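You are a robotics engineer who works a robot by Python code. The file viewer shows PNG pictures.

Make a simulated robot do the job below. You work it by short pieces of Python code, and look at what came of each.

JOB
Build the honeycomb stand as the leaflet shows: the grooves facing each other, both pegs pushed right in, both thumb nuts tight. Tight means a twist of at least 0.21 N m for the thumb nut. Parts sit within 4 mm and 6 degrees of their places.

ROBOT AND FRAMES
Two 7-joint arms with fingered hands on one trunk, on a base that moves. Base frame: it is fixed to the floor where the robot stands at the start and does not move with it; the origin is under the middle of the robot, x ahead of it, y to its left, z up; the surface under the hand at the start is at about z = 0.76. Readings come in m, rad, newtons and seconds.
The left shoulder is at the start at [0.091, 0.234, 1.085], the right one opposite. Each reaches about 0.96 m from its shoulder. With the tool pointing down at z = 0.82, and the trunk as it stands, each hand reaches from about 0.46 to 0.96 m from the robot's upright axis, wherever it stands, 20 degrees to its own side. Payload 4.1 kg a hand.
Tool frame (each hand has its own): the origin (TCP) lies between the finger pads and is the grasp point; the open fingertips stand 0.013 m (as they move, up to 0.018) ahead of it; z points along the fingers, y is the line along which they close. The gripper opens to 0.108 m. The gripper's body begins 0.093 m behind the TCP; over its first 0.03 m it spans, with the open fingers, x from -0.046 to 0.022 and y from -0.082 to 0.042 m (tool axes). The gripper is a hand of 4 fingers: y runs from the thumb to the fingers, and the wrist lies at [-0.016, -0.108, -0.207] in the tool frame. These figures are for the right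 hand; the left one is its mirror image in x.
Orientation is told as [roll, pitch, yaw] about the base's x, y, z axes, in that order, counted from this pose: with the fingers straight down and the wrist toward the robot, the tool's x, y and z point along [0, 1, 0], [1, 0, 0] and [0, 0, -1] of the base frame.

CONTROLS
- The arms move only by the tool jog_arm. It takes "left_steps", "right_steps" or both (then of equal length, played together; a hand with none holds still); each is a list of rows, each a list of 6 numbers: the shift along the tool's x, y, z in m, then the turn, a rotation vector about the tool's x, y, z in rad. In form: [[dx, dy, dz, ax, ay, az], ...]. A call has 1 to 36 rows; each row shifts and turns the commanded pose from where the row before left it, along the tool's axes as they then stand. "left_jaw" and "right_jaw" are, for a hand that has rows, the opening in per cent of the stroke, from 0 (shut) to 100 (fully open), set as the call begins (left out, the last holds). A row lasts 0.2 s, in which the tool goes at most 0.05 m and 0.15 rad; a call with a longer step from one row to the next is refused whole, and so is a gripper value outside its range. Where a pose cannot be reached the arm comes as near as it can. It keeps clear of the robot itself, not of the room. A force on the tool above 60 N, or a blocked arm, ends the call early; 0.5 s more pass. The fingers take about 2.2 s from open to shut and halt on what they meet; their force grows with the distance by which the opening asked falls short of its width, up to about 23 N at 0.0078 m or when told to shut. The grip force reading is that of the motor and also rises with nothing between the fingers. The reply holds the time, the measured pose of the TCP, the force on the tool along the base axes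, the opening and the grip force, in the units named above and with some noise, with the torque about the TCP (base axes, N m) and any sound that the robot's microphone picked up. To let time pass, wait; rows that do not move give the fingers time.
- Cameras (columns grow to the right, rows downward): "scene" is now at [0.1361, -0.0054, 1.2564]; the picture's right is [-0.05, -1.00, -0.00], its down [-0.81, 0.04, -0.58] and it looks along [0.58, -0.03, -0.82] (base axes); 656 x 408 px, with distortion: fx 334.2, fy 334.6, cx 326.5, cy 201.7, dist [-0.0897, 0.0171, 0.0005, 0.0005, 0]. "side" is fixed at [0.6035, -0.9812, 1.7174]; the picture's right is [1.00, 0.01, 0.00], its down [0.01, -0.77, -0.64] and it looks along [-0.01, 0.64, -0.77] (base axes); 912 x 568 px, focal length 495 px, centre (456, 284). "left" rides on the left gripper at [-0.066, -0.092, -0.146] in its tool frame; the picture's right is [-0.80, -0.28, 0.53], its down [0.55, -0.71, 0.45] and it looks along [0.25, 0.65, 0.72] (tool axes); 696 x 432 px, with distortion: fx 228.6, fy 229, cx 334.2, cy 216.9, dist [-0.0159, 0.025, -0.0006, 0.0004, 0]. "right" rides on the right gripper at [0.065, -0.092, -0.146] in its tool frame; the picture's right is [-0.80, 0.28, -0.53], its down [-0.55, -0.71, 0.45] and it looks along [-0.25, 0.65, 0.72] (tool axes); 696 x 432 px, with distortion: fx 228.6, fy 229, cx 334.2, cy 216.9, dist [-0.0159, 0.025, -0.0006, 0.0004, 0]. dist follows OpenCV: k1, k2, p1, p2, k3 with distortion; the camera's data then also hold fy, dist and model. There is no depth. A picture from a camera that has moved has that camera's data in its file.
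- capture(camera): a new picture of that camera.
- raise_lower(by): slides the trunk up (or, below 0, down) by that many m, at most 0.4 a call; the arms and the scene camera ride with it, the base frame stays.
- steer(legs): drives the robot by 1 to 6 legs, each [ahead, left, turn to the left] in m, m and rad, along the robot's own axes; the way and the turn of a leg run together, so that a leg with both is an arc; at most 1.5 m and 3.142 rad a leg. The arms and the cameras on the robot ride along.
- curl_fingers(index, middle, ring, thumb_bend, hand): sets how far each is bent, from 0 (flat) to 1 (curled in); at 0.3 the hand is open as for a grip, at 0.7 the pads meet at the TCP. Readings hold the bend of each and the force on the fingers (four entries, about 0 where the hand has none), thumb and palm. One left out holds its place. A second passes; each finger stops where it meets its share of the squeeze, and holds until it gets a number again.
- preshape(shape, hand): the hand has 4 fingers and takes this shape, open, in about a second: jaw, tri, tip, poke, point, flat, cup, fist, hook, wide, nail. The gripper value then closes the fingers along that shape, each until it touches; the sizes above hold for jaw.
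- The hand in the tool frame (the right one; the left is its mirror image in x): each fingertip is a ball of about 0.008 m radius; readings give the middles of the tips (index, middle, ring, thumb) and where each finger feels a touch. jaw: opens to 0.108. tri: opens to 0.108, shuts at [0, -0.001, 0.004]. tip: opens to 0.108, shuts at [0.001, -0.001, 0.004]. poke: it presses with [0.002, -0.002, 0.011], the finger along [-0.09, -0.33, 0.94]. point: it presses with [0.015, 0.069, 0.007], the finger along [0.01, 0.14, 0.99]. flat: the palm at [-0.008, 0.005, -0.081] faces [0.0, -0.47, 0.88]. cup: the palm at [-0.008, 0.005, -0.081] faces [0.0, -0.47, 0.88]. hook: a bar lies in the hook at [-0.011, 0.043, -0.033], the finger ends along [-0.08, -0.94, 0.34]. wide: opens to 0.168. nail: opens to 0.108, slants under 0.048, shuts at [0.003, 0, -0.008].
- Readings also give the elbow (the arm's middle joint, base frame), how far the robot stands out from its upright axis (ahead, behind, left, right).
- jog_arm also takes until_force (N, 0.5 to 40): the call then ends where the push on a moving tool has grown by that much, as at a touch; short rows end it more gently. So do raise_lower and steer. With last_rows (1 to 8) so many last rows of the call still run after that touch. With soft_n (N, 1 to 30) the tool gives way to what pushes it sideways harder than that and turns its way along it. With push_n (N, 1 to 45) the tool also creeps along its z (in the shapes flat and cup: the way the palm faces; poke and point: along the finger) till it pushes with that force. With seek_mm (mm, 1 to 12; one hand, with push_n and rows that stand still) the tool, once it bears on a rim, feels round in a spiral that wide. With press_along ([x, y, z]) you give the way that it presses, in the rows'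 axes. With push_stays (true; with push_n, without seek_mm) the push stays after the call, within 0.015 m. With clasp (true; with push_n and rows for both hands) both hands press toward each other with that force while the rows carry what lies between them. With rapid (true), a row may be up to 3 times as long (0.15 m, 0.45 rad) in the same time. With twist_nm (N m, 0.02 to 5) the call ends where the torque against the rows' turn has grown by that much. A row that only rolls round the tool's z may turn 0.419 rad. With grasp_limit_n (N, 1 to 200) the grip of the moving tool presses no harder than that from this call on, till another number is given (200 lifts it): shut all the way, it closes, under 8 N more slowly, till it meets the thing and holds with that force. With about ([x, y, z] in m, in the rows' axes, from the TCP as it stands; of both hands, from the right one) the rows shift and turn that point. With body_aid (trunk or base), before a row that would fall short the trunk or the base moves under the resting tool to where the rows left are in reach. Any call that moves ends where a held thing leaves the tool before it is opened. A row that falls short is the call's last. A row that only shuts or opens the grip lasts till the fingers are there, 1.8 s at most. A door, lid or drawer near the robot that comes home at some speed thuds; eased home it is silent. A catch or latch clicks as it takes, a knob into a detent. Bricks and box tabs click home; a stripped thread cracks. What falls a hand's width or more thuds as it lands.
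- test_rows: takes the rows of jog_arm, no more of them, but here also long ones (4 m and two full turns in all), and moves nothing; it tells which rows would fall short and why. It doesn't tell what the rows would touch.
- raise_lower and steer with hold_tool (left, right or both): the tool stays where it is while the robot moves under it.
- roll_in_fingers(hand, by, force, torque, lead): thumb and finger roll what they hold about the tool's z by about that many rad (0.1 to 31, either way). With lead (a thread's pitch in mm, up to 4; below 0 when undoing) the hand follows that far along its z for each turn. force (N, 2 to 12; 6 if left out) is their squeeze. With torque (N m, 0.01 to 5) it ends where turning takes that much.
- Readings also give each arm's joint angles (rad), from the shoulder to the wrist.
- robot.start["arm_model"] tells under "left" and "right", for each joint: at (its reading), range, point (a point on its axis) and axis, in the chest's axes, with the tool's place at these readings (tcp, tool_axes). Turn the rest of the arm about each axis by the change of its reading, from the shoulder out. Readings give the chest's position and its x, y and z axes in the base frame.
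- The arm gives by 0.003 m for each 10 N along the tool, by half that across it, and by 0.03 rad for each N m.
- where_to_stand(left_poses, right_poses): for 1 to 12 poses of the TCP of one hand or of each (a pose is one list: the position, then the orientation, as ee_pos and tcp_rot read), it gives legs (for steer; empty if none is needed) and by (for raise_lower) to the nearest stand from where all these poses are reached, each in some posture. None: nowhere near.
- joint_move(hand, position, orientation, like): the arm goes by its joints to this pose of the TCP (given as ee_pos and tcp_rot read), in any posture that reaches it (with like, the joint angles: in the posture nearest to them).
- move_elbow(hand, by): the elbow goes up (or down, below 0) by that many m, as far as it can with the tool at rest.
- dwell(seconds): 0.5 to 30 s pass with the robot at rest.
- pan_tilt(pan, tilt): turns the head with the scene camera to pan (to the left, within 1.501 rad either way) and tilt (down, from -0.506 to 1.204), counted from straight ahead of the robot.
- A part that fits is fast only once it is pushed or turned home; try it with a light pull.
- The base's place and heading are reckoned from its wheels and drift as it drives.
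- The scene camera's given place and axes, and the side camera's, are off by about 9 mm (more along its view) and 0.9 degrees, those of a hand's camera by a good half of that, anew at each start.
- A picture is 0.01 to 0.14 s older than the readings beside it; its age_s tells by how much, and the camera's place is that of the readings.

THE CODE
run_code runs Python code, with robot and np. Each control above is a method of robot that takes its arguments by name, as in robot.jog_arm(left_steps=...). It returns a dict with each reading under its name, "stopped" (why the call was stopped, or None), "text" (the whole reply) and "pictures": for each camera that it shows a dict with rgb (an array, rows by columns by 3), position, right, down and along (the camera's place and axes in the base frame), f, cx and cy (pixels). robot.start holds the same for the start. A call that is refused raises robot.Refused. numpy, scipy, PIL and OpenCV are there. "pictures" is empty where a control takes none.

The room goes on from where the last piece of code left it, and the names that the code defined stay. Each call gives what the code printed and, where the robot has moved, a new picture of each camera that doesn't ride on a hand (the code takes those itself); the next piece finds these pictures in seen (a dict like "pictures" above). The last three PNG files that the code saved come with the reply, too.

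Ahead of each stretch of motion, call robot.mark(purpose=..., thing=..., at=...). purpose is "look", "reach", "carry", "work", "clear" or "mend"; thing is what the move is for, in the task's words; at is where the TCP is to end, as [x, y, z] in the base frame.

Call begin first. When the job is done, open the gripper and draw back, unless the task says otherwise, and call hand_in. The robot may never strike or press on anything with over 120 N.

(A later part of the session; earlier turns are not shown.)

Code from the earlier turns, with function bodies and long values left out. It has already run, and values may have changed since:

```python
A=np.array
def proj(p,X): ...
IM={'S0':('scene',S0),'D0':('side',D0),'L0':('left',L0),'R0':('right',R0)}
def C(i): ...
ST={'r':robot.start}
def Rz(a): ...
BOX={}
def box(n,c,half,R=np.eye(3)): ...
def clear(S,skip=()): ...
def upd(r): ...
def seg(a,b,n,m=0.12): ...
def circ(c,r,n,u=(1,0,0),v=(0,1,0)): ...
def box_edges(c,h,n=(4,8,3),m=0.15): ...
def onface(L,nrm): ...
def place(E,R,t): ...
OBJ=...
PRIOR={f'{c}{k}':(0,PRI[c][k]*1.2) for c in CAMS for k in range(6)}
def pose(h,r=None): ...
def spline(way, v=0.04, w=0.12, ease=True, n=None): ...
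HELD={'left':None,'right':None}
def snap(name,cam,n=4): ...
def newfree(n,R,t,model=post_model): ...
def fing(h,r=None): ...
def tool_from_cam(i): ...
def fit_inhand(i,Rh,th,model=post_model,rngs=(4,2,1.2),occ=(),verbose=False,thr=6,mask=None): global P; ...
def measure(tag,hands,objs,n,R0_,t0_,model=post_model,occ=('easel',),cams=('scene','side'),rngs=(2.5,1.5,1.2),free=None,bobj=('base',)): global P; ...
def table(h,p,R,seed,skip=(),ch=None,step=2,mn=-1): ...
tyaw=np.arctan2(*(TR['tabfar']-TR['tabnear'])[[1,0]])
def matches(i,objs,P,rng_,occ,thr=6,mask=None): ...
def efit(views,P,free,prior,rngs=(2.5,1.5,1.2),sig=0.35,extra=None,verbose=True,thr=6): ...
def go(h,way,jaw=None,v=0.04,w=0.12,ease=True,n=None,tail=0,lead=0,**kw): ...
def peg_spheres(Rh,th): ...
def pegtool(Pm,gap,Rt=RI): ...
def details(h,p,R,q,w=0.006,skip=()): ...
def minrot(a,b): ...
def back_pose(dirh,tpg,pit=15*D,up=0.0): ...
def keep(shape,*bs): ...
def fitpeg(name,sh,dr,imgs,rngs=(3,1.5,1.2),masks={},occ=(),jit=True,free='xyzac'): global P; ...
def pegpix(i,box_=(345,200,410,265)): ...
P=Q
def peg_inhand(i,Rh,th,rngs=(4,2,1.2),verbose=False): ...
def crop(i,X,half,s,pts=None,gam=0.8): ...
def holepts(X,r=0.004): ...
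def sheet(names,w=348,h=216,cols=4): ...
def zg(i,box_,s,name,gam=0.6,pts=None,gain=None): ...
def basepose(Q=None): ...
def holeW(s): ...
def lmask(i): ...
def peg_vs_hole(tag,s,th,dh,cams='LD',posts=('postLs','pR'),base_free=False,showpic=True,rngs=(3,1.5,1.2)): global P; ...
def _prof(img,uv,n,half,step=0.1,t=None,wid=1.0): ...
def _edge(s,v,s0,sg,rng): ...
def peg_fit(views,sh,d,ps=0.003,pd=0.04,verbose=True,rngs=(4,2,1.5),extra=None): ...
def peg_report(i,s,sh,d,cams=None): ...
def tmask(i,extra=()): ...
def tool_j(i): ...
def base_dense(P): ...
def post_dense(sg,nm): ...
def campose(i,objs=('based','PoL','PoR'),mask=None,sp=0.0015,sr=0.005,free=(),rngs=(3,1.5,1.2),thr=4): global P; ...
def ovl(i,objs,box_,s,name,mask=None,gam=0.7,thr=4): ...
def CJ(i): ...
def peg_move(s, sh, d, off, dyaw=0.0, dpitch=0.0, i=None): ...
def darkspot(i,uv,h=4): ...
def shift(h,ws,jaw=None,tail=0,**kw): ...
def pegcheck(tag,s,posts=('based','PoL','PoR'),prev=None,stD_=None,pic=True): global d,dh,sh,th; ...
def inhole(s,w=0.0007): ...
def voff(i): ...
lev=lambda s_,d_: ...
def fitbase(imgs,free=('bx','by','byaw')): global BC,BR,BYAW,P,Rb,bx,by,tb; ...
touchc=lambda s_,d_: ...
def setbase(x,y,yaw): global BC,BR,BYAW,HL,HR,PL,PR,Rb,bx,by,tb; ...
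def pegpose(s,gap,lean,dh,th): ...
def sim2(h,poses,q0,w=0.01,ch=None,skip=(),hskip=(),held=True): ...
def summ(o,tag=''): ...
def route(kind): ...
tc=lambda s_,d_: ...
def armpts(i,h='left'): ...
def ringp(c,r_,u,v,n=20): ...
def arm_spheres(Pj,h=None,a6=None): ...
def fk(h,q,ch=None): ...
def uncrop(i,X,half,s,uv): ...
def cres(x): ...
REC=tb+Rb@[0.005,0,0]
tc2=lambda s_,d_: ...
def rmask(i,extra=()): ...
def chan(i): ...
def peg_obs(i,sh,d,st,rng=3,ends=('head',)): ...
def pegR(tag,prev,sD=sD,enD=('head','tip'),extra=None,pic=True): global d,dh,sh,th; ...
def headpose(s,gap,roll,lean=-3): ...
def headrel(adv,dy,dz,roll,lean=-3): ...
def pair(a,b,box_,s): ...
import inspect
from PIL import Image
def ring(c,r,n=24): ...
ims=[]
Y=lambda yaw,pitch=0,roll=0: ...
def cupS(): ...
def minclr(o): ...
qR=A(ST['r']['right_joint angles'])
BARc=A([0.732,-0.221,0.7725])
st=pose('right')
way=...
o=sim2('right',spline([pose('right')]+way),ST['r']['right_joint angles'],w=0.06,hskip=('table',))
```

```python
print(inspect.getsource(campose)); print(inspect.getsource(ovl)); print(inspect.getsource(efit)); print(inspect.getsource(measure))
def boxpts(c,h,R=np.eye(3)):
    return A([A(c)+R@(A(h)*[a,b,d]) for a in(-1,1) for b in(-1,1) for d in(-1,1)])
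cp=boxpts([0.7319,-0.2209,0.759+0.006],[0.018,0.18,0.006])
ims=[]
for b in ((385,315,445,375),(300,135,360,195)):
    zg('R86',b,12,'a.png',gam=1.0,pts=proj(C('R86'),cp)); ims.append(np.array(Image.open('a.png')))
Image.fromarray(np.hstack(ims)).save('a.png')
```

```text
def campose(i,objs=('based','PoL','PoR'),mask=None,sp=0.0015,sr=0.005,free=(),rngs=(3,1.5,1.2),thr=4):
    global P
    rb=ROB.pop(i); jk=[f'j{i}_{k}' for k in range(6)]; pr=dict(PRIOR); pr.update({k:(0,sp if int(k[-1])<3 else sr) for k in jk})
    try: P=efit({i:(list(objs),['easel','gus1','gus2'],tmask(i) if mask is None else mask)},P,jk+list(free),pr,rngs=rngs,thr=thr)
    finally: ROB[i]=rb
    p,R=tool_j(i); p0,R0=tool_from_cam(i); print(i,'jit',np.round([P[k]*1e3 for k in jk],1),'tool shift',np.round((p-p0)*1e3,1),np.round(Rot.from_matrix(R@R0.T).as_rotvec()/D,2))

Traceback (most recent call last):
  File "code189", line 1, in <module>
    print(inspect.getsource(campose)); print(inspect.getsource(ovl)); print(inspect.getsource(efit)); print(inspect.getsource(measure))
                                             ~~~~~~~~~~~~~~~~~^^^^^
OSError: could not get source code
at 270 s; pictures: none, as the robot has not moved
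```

```python
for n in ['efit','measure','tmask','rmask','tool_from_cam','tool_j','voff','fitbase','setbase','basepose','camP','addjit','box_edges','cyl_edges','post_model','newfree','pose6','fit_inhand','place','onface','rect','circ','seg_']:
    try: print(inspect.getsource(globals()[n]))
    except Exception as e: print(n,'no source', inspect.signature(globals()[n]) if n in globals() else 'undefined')
def boxpts(c,h,R=np.eye(3)):
    return A([A(c)+R@(A(h)*[a,b,d]) for a in(-1,1) for b in(-1,1) for d in(-1,1)])
cp=boxpts([0.7319,-0.2209,0.759+0.006],[0.018,0.18,0.006])
ims=[]
for b in ((385,315,445,375),(300,135,360,195)):
    zg('R86',b,12,'a.png',gam=1.0,pts=proj(C('R86'),cp)); ims.append(np.array(Image.open('a.png')))
Image.fromarray(np.hstack(ims)).save('a.png')
```

```text
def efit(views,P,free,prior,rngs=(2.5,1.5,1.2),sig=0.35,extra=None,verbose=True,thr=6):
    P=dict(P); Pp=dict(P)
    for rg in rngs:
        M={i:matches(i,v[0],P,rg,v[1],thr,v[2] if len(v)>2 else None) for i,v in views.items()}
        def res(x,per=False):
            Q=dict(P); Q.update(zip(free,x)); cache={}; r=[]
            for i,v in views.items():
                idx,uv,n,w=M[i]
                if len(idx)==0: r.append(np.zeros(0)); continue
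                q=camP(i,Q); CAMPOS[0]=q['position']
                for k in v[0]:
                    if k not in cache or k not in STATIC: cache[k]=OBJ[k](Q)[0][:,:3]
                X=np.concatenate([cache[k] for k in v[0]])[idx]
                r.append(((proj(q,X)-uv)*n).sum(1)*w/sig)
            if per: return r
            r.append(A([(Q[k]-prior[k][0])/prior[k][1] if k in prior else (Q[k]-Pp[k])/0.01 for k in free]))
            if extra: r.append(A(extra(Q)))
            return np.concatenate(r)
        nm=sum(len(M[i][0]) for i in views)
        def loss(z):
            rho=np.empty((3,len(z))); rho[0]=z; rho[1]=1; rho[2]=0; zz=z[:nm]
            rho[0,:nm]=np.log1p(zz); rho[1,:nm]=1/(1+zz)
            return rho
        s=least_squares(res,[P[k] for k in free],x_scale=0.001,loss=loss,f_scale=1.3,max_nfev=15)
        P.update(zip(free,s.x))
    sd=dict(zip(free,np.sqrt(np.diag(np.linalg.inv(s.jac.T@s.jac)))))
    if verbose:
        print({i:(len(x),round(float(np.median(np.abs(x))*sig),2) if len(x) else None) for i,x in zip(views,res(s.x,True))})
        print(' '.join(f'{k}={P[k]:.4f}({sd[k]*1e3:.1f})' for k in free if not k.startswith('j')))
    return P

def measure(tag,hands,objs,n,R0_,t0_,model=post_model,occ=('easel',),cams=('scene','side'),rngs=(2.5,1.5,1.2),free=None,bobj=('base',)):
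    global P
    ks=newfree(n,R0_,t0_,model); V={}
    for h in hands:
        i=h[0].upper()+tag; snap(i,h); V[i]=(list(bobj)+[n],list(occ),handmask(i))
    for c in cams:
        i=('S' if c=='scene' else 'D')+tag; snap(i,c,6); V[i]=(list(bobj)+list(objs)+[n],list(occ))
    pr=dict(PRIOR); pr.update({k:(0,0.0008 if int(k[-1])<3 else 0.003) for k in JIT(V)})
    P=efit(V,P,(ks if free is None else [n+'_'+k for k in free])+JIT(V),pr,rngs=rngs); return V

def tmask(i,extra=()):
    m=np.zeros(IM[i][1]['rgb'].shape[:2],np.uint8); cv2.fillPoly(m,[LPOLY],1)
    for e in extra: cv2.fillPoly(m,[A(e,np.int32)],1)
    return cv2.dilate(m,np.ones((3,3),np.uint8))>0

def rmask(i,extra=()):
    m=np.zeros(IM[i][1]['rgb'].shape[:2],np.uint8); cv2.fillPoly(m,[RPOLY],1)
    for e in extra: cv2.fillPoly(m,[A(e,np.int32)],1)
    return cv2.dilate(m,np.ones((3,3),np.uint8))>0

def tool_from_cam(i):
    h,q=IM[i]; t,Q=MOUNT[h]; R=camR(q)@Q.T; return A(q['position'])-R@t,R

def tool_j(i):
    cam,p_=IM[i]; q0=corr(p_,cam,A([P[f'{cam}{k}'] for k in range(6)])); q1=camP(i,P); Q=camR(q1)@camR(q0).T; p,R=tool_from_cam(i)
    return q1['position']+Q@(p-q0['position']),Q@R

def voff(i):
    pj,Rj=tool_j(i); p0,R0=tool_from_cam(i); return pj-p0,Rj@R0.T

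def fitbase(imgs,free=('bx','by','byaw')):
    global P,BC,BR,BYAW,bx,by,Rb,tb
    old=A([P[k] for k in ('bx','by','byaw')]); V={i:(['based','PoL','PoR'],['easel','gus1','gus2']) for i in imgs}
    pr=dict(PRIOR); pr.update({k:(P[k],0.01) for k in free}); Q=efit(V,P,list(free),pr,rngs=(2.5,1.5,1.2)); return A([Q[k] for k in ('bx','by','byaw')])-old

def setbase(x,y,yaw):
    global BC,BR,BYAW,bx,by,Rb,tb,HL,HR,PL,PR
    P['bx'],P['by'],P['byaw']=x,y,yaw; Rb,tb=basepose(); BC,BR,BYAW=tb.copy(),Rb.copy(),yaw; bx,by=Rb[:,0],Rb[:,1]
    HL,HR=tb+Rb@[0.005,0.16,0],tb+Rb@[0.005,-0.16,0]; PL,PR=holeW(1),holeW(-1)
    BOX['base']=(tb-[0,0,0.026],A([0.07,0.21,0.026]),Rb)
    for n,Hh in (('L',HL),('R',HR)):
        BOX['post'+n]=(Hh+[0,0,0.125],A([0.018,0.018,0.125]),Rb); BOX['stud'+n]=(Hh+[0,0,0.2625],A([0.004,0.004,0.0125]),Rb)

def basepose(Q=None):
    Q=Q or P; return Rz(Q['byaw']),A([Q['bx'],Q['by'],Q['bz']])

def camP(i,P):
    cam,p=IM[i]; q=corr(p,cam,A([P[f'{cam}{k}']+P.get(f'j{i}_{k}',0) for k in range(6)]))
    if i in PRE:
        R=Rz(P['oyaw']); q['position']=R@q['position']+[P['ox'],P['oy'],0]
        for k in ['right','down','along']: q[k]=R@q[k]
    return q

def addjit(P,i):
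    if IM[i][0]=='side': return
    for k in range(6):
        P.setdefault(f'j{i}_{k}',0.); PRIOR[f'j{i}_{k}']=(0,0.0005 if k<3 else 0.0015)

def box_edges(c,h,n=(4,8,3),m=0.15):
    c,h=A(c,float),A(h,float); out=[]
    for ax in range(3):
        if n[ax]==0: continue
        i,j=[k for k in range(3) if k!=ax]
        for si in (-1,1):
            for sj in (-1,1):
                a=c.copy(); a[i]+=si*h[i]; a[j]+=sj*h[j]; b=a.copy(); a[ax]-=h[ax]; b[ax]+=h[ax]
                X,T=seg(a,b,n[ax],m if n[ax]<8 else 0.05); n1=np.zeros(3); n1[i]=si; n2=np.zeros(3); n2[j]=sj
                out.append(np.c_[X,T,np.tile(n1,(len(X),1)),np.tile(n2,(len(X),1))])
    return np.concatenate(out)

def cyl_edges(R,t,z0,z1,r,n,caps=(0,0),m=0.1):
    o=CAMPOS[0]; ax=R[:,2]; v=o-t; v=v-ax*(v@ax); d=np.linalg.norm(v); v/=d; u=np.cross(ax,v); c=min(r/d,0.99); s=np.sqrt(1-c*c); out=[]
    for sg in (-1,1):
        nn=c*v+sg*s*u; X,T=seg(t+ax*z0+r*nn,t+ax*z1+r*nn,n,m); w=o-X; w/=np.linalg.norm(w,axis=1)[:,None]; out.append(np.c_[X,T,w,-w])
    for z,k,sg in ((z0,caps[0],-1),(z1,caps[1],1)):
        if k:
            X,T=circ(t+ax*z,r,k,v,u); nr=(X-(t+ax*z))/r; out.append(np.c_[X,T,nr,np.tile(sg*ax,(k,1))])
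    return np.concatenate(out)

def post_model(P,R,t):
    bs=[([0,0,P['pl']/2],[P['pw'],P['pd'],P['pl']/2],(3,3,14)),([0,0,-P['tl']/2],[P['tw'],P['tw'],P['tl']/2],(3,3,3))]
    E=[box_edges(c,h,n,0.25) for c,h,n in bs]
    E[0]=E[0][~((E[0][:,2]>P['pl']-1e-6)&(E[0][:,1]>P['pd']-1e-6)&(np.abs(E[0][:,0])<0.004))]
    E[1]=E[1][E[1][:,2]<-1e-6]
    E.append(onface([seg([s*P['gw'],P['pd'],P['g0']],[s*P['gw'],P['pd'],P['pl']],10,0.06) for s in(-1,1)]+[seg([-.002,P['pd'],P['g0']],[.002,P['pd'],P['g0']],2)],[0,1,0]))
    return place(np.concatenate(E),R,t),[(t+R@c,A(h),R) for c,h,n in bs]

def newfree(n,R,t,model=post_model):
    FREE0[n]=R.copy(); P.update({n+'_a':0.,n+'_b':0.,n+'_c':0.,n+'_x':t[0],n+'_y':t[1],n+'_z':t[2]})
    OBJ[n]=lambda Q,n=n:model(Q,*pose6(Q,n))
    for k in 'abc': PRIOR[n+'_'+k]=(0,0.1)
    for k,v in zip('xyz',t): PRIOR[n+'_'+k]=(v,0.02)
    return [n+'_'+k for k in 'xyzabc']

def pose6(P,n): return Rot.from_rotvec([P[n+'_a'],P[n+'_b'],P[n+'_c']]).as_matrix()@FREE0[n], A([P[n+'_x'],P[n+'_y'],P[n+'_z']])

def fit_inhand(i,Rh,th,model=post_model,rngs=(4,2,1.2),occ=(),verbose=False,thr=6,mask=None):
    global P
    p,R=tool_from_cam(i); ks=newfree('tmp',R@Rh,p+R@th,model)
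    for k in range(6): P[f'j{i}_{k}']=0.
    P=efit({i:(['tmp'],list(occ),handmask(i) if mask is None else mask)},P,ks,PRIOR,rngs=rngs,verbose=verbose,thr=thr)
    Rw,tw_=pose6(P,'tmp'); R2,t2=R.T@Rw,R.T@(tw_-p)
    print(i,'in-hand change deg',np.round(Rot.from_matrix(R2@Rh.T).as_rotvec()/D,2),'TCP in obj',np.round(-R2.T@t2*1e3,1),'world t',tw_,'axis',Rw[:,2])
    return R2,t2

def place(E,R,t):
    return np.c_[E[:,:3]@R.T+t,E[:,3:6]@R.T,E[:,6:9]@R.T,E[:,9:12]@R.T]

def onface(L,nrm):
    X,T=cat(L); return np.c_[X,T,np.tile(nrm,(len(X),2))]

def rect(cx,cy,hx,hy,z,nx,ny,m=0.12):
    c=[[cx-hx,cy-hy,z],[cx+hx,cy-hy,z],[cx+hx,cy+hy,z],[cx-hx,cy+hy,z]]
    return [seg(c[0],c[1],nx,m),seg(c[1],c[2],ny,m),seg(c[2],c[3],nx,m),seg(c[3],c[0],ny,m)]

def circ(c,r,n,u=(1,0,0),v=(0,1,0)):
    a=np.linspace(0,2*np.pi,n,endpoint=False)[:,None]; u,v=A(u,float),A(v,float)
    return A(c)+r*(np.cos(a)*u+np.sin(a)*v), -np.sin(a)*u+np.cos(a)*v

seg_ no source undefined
at 270 s; pictures: a.png
```

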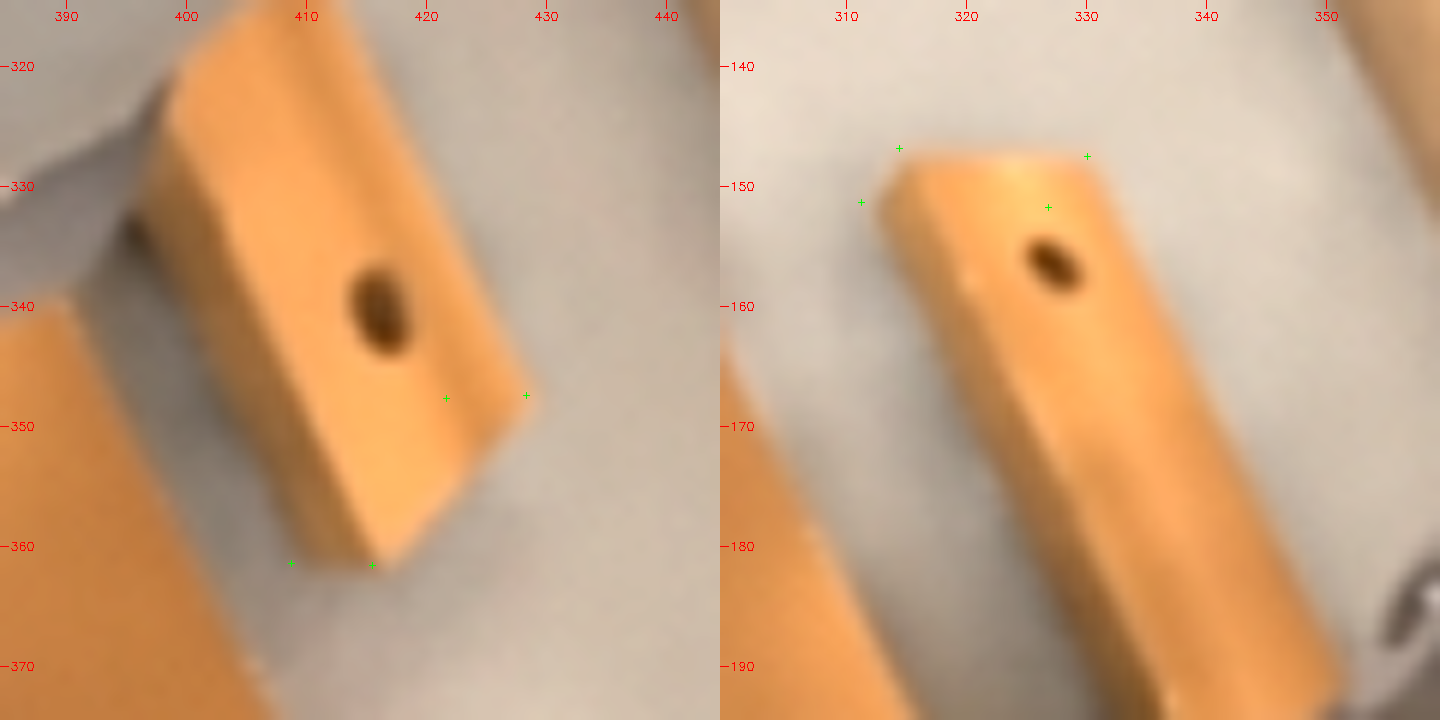

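```python
way=[(A([0.605,-0.243,0.895]),Y(35)),(A([0.67,-0.226,0.895]),Y(15)),(A([0.722,-0.217,0.855]),Y(2)),(A([0.732,-0.217,0.795]),Y(0))]
o=sim2('right',spline([pose('right')]+way,v=0.03),ST['r']['right_joint angles'],w=0.06,hskip=('table','bar0')); summ(o)
summ(sim2('right',[(A([0.732,-0.217,0.772]),Y(0))],o[-1][0],w=0.054,hskip=('table','bar0')))
robot.mark(purpose='reach',thing='top bar',at=[0.732,-0.217,0.772])
r=go('right',way,jaw=50,v=0.03); fing('right')
snap('R87','right',4); snap('D87','side',3)
p,R=pose('right'); tips=A(ST['r']['right_fingertips'])@R.T+p
def edgepts(c,h,R=np.eye(3),n=(3,25,0)): return box_edges([0,0,0],h,n,0.0)[:,:3]@R.T+A(c)
zg('R87',(150,130,480,400),3,'a.png',gam=1.0,pts=proj(C('R87'),np.r_[edgepts([0.7319,-0.2209,0.765],[0.018,0.18,0.006]),tips]))
```

```text
11 arm (0.034, 'postR', 7) hand (0.031, 'cup', 0) held (9, None, 0) bad [] marg 0.64 dq 0.14 q [ 0.69  0.24 -1.32  1.06  0.08 -0.89  1.46] elb [ 0.41 -0.46  1.13]
 1 arm (0.034, 'easel', 0) hand (0.03, 'base', 0) held (9, None, 0) bad [] marg 0.60 dq 0.00 q [ 0.68  0.19 -1.33  0.94  0.06 -0.82  1.48] elb [ 0.4  -0.45  1.13]
  go right 11 rows; stopped None err [-0.2  0.3 -1.5] [-0.2 -0.1  0.1] F [-0.2, -0.1, 0.6] w 0.0541 q [0.686, 0.248, -1.323, 1.082, 0.073, -0.902, 1.468] elb [0.4106, -0.467, 1.1293]  clr (0.04, 'easel')
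   tips [[0.0078, 0.0339, 0.0056], [-0.0089, 0.035, 0.0041], [-0.028, 0.0346, -0.0001], [-0.0031, -0.0359, 0.0032]] 
   touch None ff [0.0, 0.1, 0.1, 0.0, 0.0, 0.0] w 0.0541 g 0.1 F [-0.2, -0.1, 0.6] T [0.0, 0.01, 0.0]
at 273 s; pictures: scene, side, a.png
```

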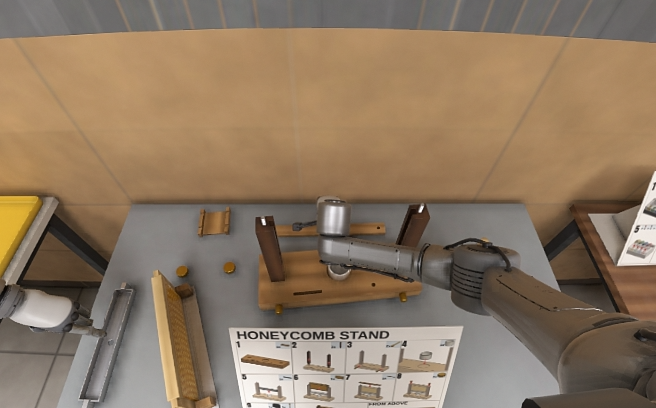

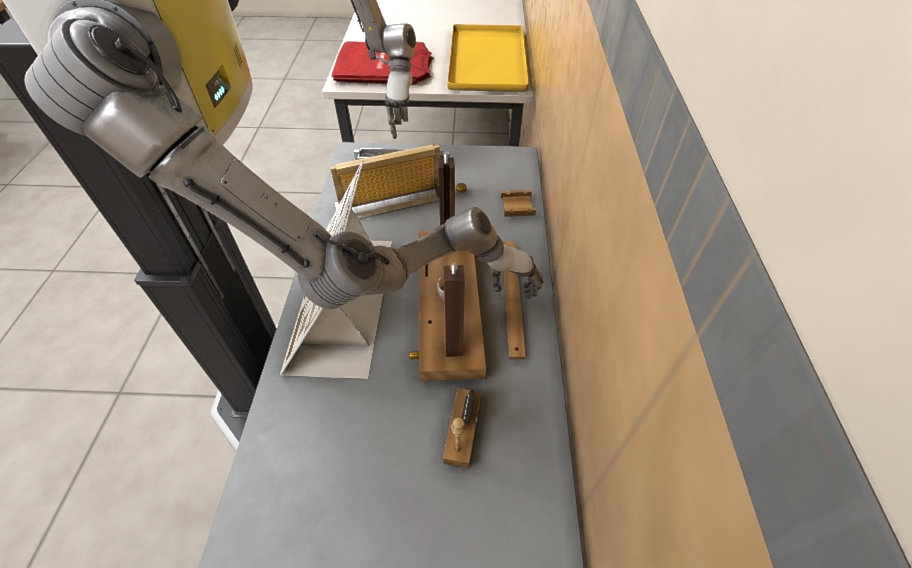

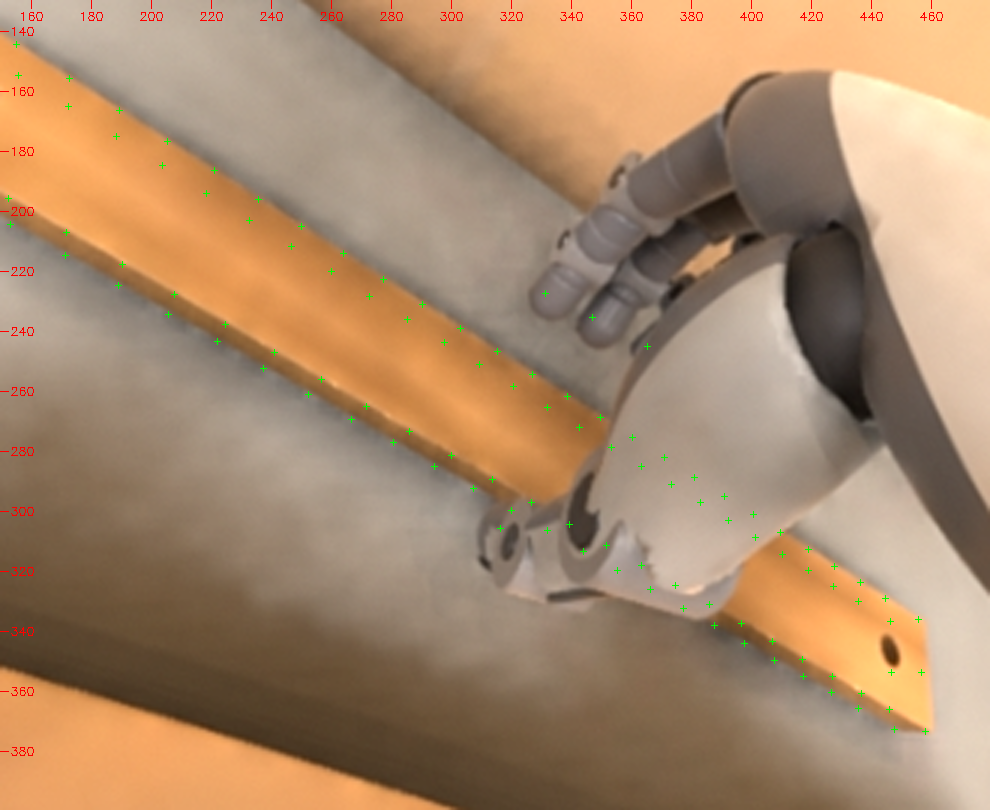

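```python
r=shift('right',[[0,0,-0.005]]*3+[[0,0,-0.0025]]*4,until_force=2)
fing('right'); print(pose('right')[0])
```

```text
shift right moved [ -0.5   0.5 -20.3] stopped stopped in row 7 (right hand): the force on the tool changed by as much as was asked; the commanded pose now lies on the row's line, as far along as the tool got F [0.4, -0.1, 0.9] T [0.01, -0.03, -0.01] w 0.0538 
   tips [[0.0078, 0.0339, 0.0056], [-0.0089, 0.035, 0.0041], [-0.028, 0.0346, -0.0001], [-0.0031, -0.0359, 0.0032]] 
   touch [[0.0136, 0.0363, 0.0126], None, None, None] ff [0.9, 0.0, 0.0, 0.1, 0.0, 0.1] w 0.0538 g 0.1 F [0.4, -0.1, 0.9] T [0.01, -0.03, -0.01]
[ 0.7313 -0.2162  0.7732]
at 275 s; pictures: scene, side
```

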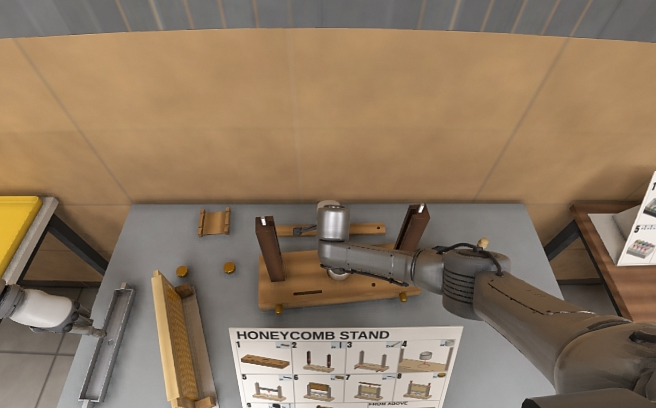

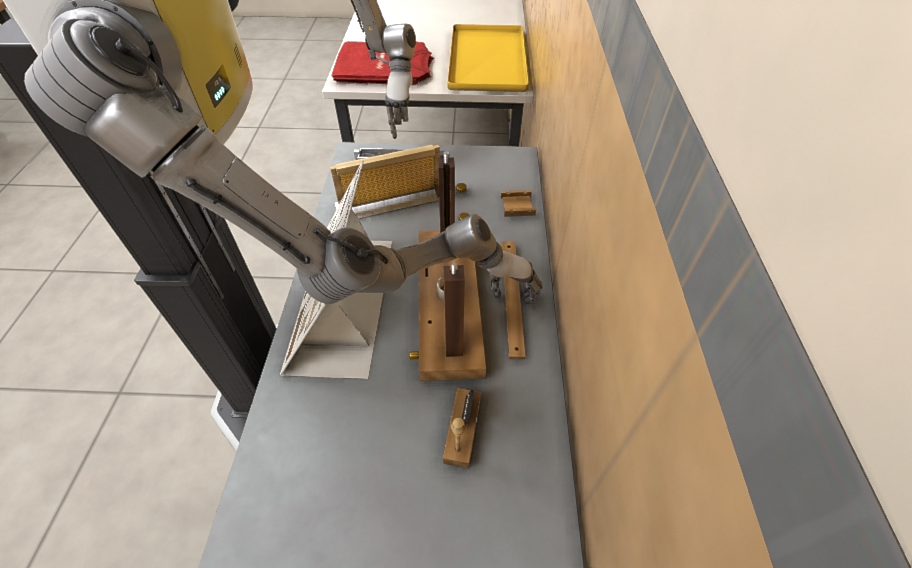

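```python
r=upd(robot.jog_arm(right_steps=[[0,0,0,0,0.035,0]]*2+[[0]*6]*6,about=[0.0136,0.0,0.0126],right_jaw=0,grasp_limit_n=10,push_n=2))
print(r['stopped'],r['time'],r.get('sound','')); fing('right'); print(pose('right')[0],r['right_tcp_rot'],r['right_joint angles'],clear(arm_spheres(fk('right',r['right_joint angles'])[2])))
snap('R88','right',4)
p,R=pose('right'); tips=A(ST['r']['right_fingertips'])@R.T+p
zg('R88',(150,130,480,400),3,'a.png',gam=1.0,pts=proj(C('R88'),np.r_[edgepts([0.7319,-0.2209,0.765],[0.018,0.18,0.006]),tips]))
```

```text
None 277.2 
   tips [[0.0076, 0.0215, 0.0044], [-0.009, 0.0223, 0.0038], [-0.029, 0.0215, 0.0001], [-0.0018, -0.0262, 0.0036]] 
   touch [[0.0079, 0.0162, 0.0046], [-0.0116, 0.0173, 0.007], [-0.0279, 0.0162, 0.0], [-0.0023, -0.0196, 0.0024]] ff [4.5, 4.4, 1.2, 0.0, 8.7, 0.1] w 0.0321 g 10.2 F [0.71, 0.02, 2.34] T [-0.03, -0.05, 0.04]
[ 0.7317 -0.2183  0.7737] [0.065, -0.003, 0.004] [0.656, 0.234, -1.306, 1.005, 0.047, -0.778, 1.494] (0.029, 'easel')
at 277 s; pictures: scene, side, a.png
```

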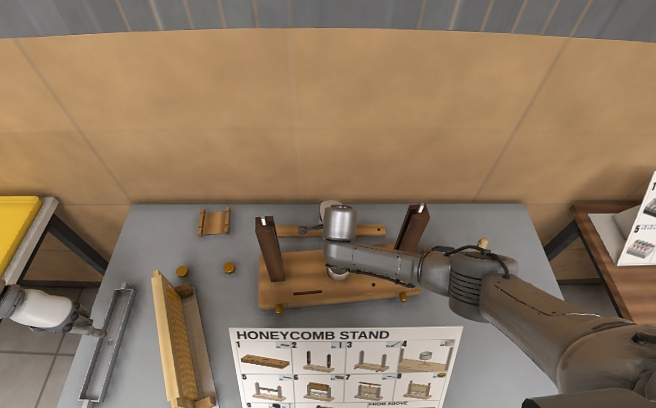

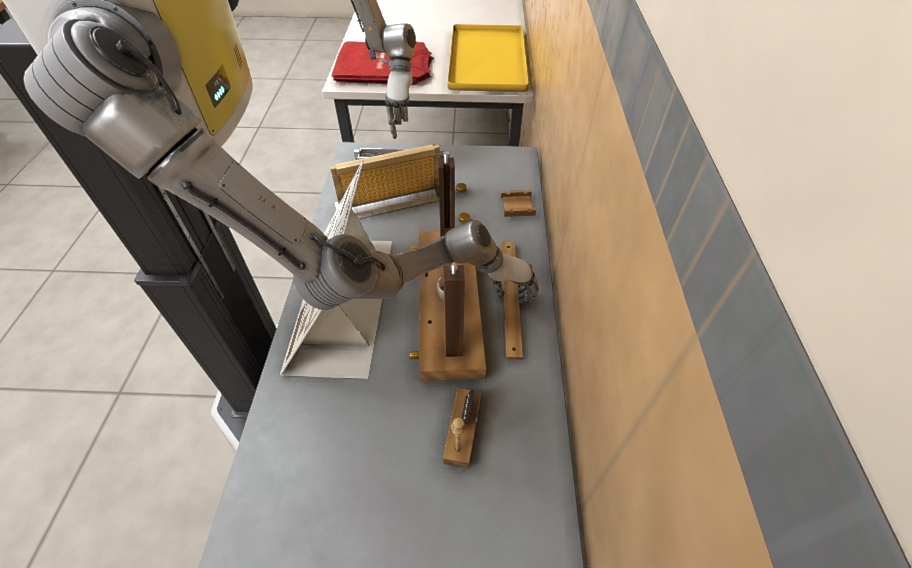

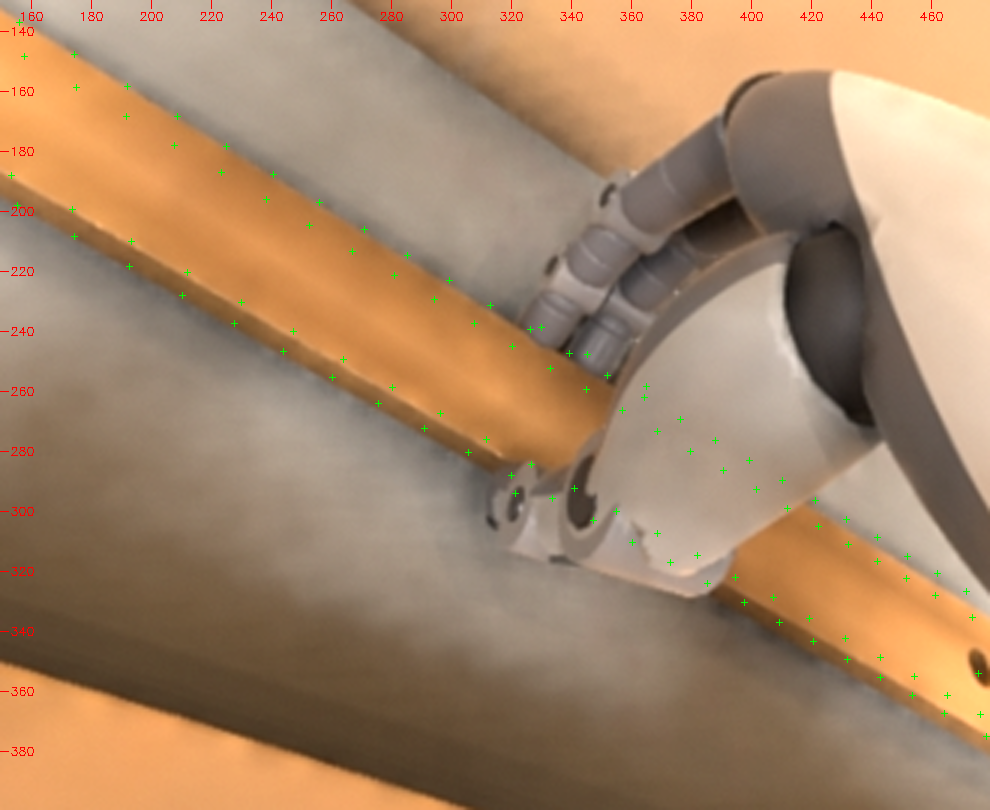

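```python
robot.mark(purpose='carry',thing='top bar',at=[0.732,-0.65,0.99])
p_grip,R_grip=pose('right')
r=shift('right',[[0,0,0.004],[0,0,0.006],[0,0,0.008],[0,0,0.008],[0,0,0.006]]); fing('right')
snap('R89','right',4)
def bar2(Q,R,t):
    E=[box_edges([0,0,-0.006],[0.018,0.18,0.006],(3,24,0),0.15),onface([circ([0,s*0.16,0],0.0042,8) for s in(-1,1)],[0,0,1])]
    return place(np.concatenate(E),R,t),[(t-R@[0,0,0.006],A([0.018,0.18,0.006]),R)]
pc_,Rc_=tool_from_cam('R88'); Rh0=Rc_.T@Rz(-0.002); th0=Rc_.T@(A([0.7305,-0.2209,0.771])-pc_)
Rh1,th1=fit_inhand('R88',Rh0,th0,model=bar2,mask=rmask('R88'),verbose=True,thr=4)
Rh2,th2=fit_inhand('R89',Rh1,th1,model=bar2,mask=rmask('R89'),verbose=True,thr=4)
a=IM['R88'][1]['rgb']; b=IM['R89'][1]['rgb']
Image.fromarray(np.vstack([np.hstack([a,b])])).save('a.png')
```

```text
shift right moved [-0.7  0.8 31. ] stopped None F [-0.2, 0.3, -0.9] T [-0.01, 0.0, 0.03] w 0.0318 
   tips [[0.0076, 0.0215, 0.0044], [-0.009, 0.0223, 0.0038], [-0.0278, 0.0215, -0.0001], [-0.0018, -0.0262, 0.0036]] 
   touch [[0.008, 0.0158, 0.005], [-0.0092, 0.0163, 0.0038], [-0.0273, 0.0157, -0.0007], [-0.0022, -0.0194, 0.0028]] ff [4.4, 3.0, 1.8, 0.1, 9.1, 0.0] w 0.0318 g 10.9 F [-0.2, 0.3, -0.9] T [-0.01, 0.0, 0.03]
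{'R88': (76, 0.15)}
tmp_x=0.7290(0.1) tmp_y=-0.2206(0.5) tmp_z=0.7725(0.2) tmp_a=-0.0095(3.1) tmp_b=-0.0061(7.9) tmp_c=-0.0164(1.7)
R88 in-hand change deg [-0.4  -0.55  0.92] TCP in obj [2.9 2.7 2. ] world t [ 0.729  -0.2206  0.7725] axis [-0.006   0.0095  0.9999]
{'R89': (78, 0.25)}
tmp_x=0.7273(0.1) tmp_y=-0.2219(0.5) tmp_z=0.8018(0.2) tmp_a=0.0081(2.9) tmp_b=0.0115(7.7) tmp_c=-0.0034(1.6)
R89 in-hand change deg [0.64 0.47 0.24] TCP in obj [3.1 3.1 2. ] world t [ 0.7273 -0.2219  0.8018] axis [ 0.0073 -0.0005  1.    ]
at 279 s; pictures: scene, side, a.png
```

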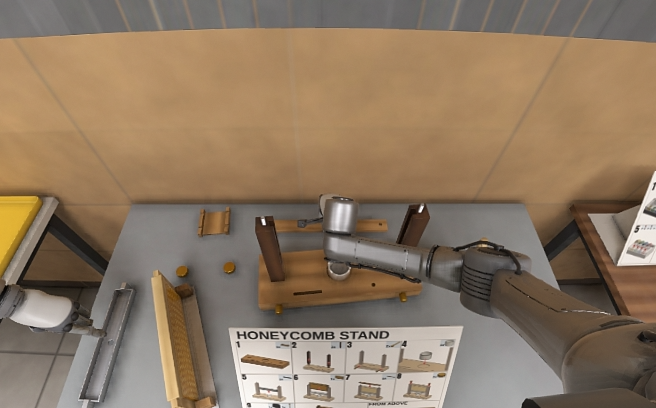

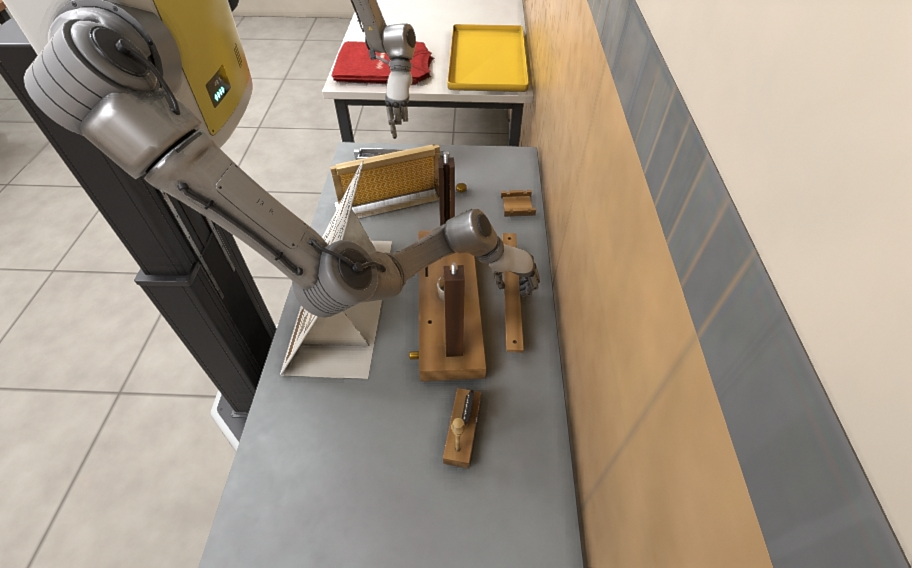

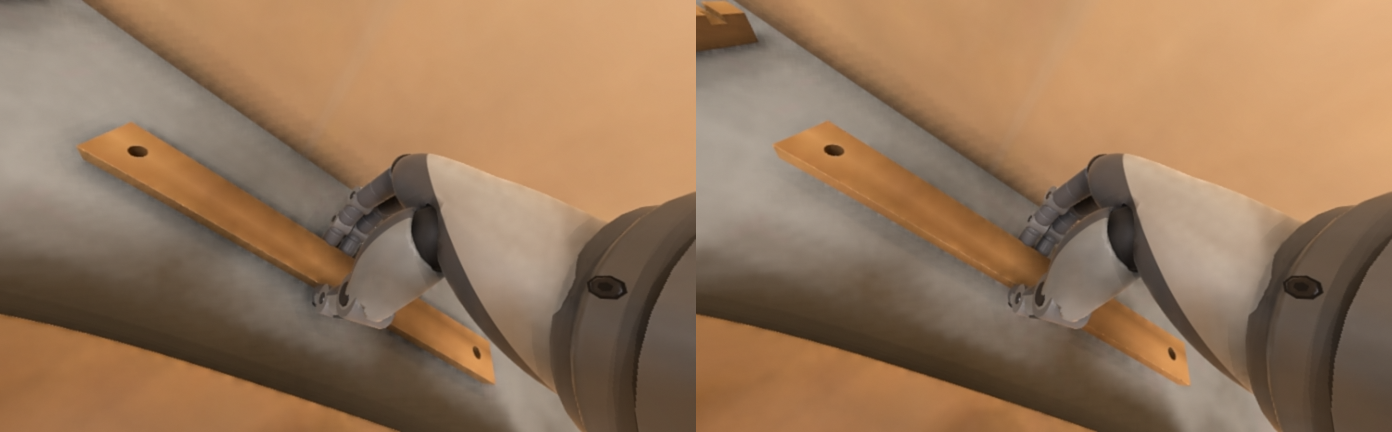

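```python
BAR_Rh,BAR_th=Rh2,th2
snap('L89','left',6); snap('S89','scene',6); snap('D89','side',6)
zg('L89',(260,180,530,380),5,'a.png',gam=1.0)
zg('L89',(440,190,520,270),12,'b.png',gam=1.0)
zg('L89',(225,15,420,260),4,'c.png',gam=0.9)
```

```text
at 279 s; pictures: a.png, b.png, c.png
```

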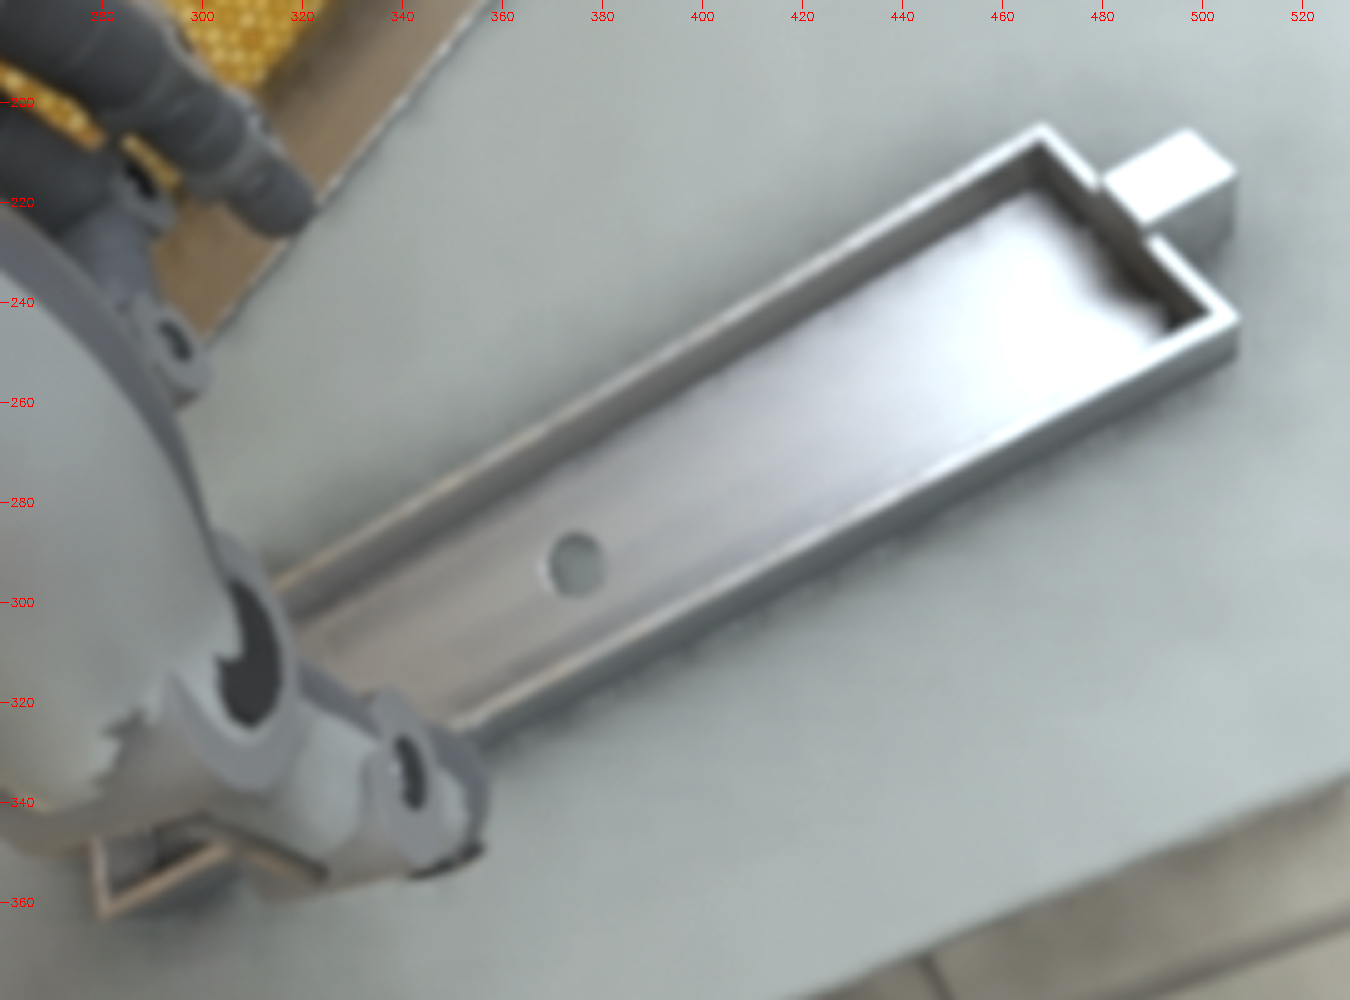

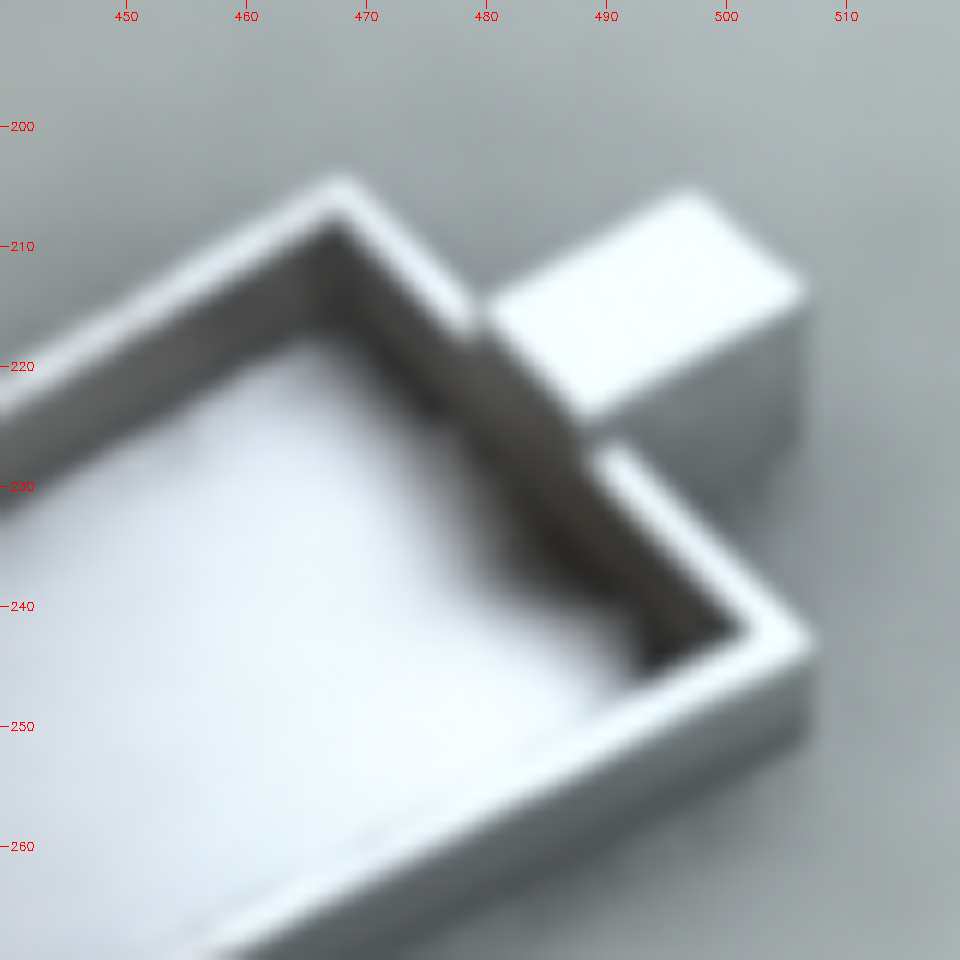

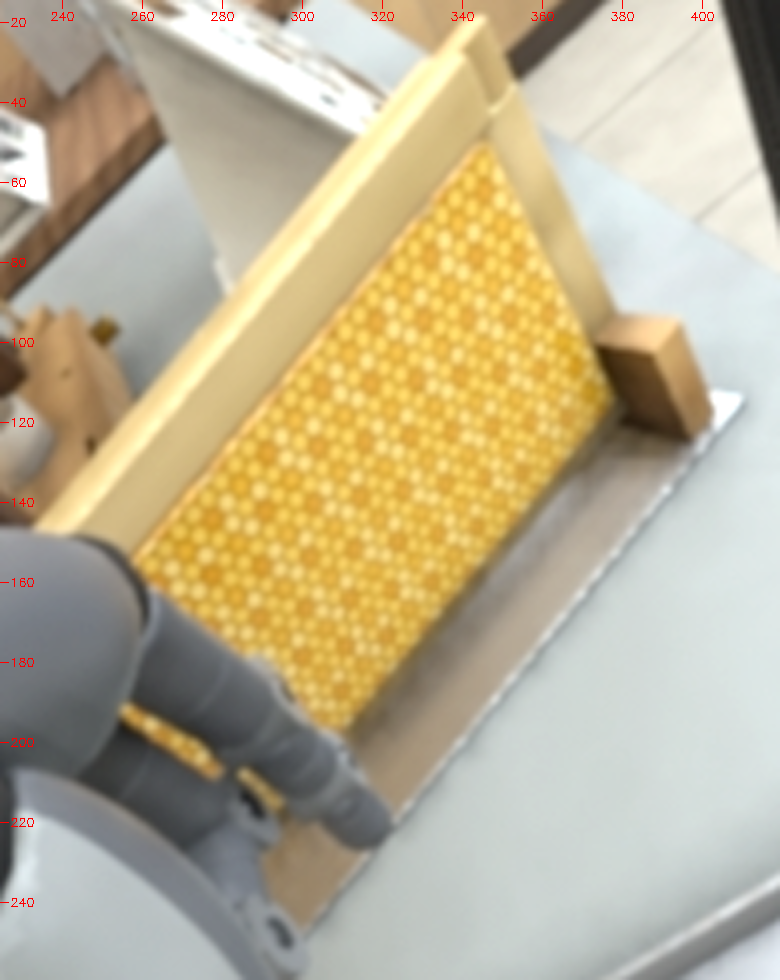

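```python
TP=dict(uL=0.1365,uW=0.025,uH=0.020,uT=0.003,uE=0.151,uB=0.006,uBH=0.028,uR=0.006)
P.update(TP); PRIOR.update({k:(v,0.004) for k,v in TP.items()})
def tray_model(Q,R,t):
    L,W,H,T,E_,B,BH=[Q[k] for k in ('uL','uW','uH','uT','uE','uB','uBH')]
    Es=[]
    e=box_edges([0,0,H/2],[W,L,H/2],(0,20,2),0.3); Es.append(e)
    for s in (-1,1):
        for s2 in (-1,1):
            X,Tn=seg([s2*0.011,s*L,H],[s2*(W-0.003),s*L,H],3,0.0); Es.append(np.c_[X,Tn,np.tile([0,0,1],(3,1)),np.tile([0,s,0],(3,1))])
            Es.append(onface([seg([s2*0.011,s*(L-T),H],[s2*(W-0.006),s*(L-T),H],3,0.0)],[0,0,1]))
        Es.append(onface([seg([s*(W-T),-L+T,H],[s*(W-T),L-T,H],20,0.05)],[0,0,1]))
        y0=L-T; e=box_edges([0,s*(y0+E_)/2,BH/2],[B,(E_-y0)/2,BH/2],(3,4,4),0.25)
        e=e[~((np.abs(e[:,1])<L+0.0005)&(e[:,2]<H+0.002))] if False else e
        keep=np.ones(len(e),bool); e0=box_edges([0,s*0.142,0.014],[0.006,0.009,0.014],(3,4,4),0.25); keep=~((np.abs(e0[:,1])<0.134)&(e0[:,2]<0.027))
        Es.append(e[keep])
    Es.append(onface([circ([0,0,T],Q['uR'],8)],[0,0,1]))
    bs=[([s*(W-T/2),0,H/2],[T/2,L,H/2]) for s in(-1,1)]+[([0,s*(L-T/2),H/2],[W,T/2,H/2]) for s in(-1,1)]+[([0,s*(L-T+E_)/2,BH/2],[B,(E_-L+T)/2,BH/2]) for s in(-1,1)]+[([0,0,T/2],[W,L,T/2])]
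    return place(np.concatenate(Es),R,t),[(t+R@c,A(h),R) for c,h in bs]
Rt0=Rz(tyaw-np.pi/2); tt0=A([0.4131,0.3329,0.759])
ks=newfree('tray',Rt0,tt0,tray_model)
LM=tmask('L89',extra=[[(240,150),(330,215),(320,235),(300,260),(310,290),(362,325),(362,362),(305,362),(296,347),(240,355)]])
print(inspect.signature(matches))
ovl('L89',['tray'],(260,180,530,380),5,'a.png',mask=LM)
```

```text
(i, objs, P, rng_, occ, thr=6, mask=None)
at 279 s; pictures: a.png
```

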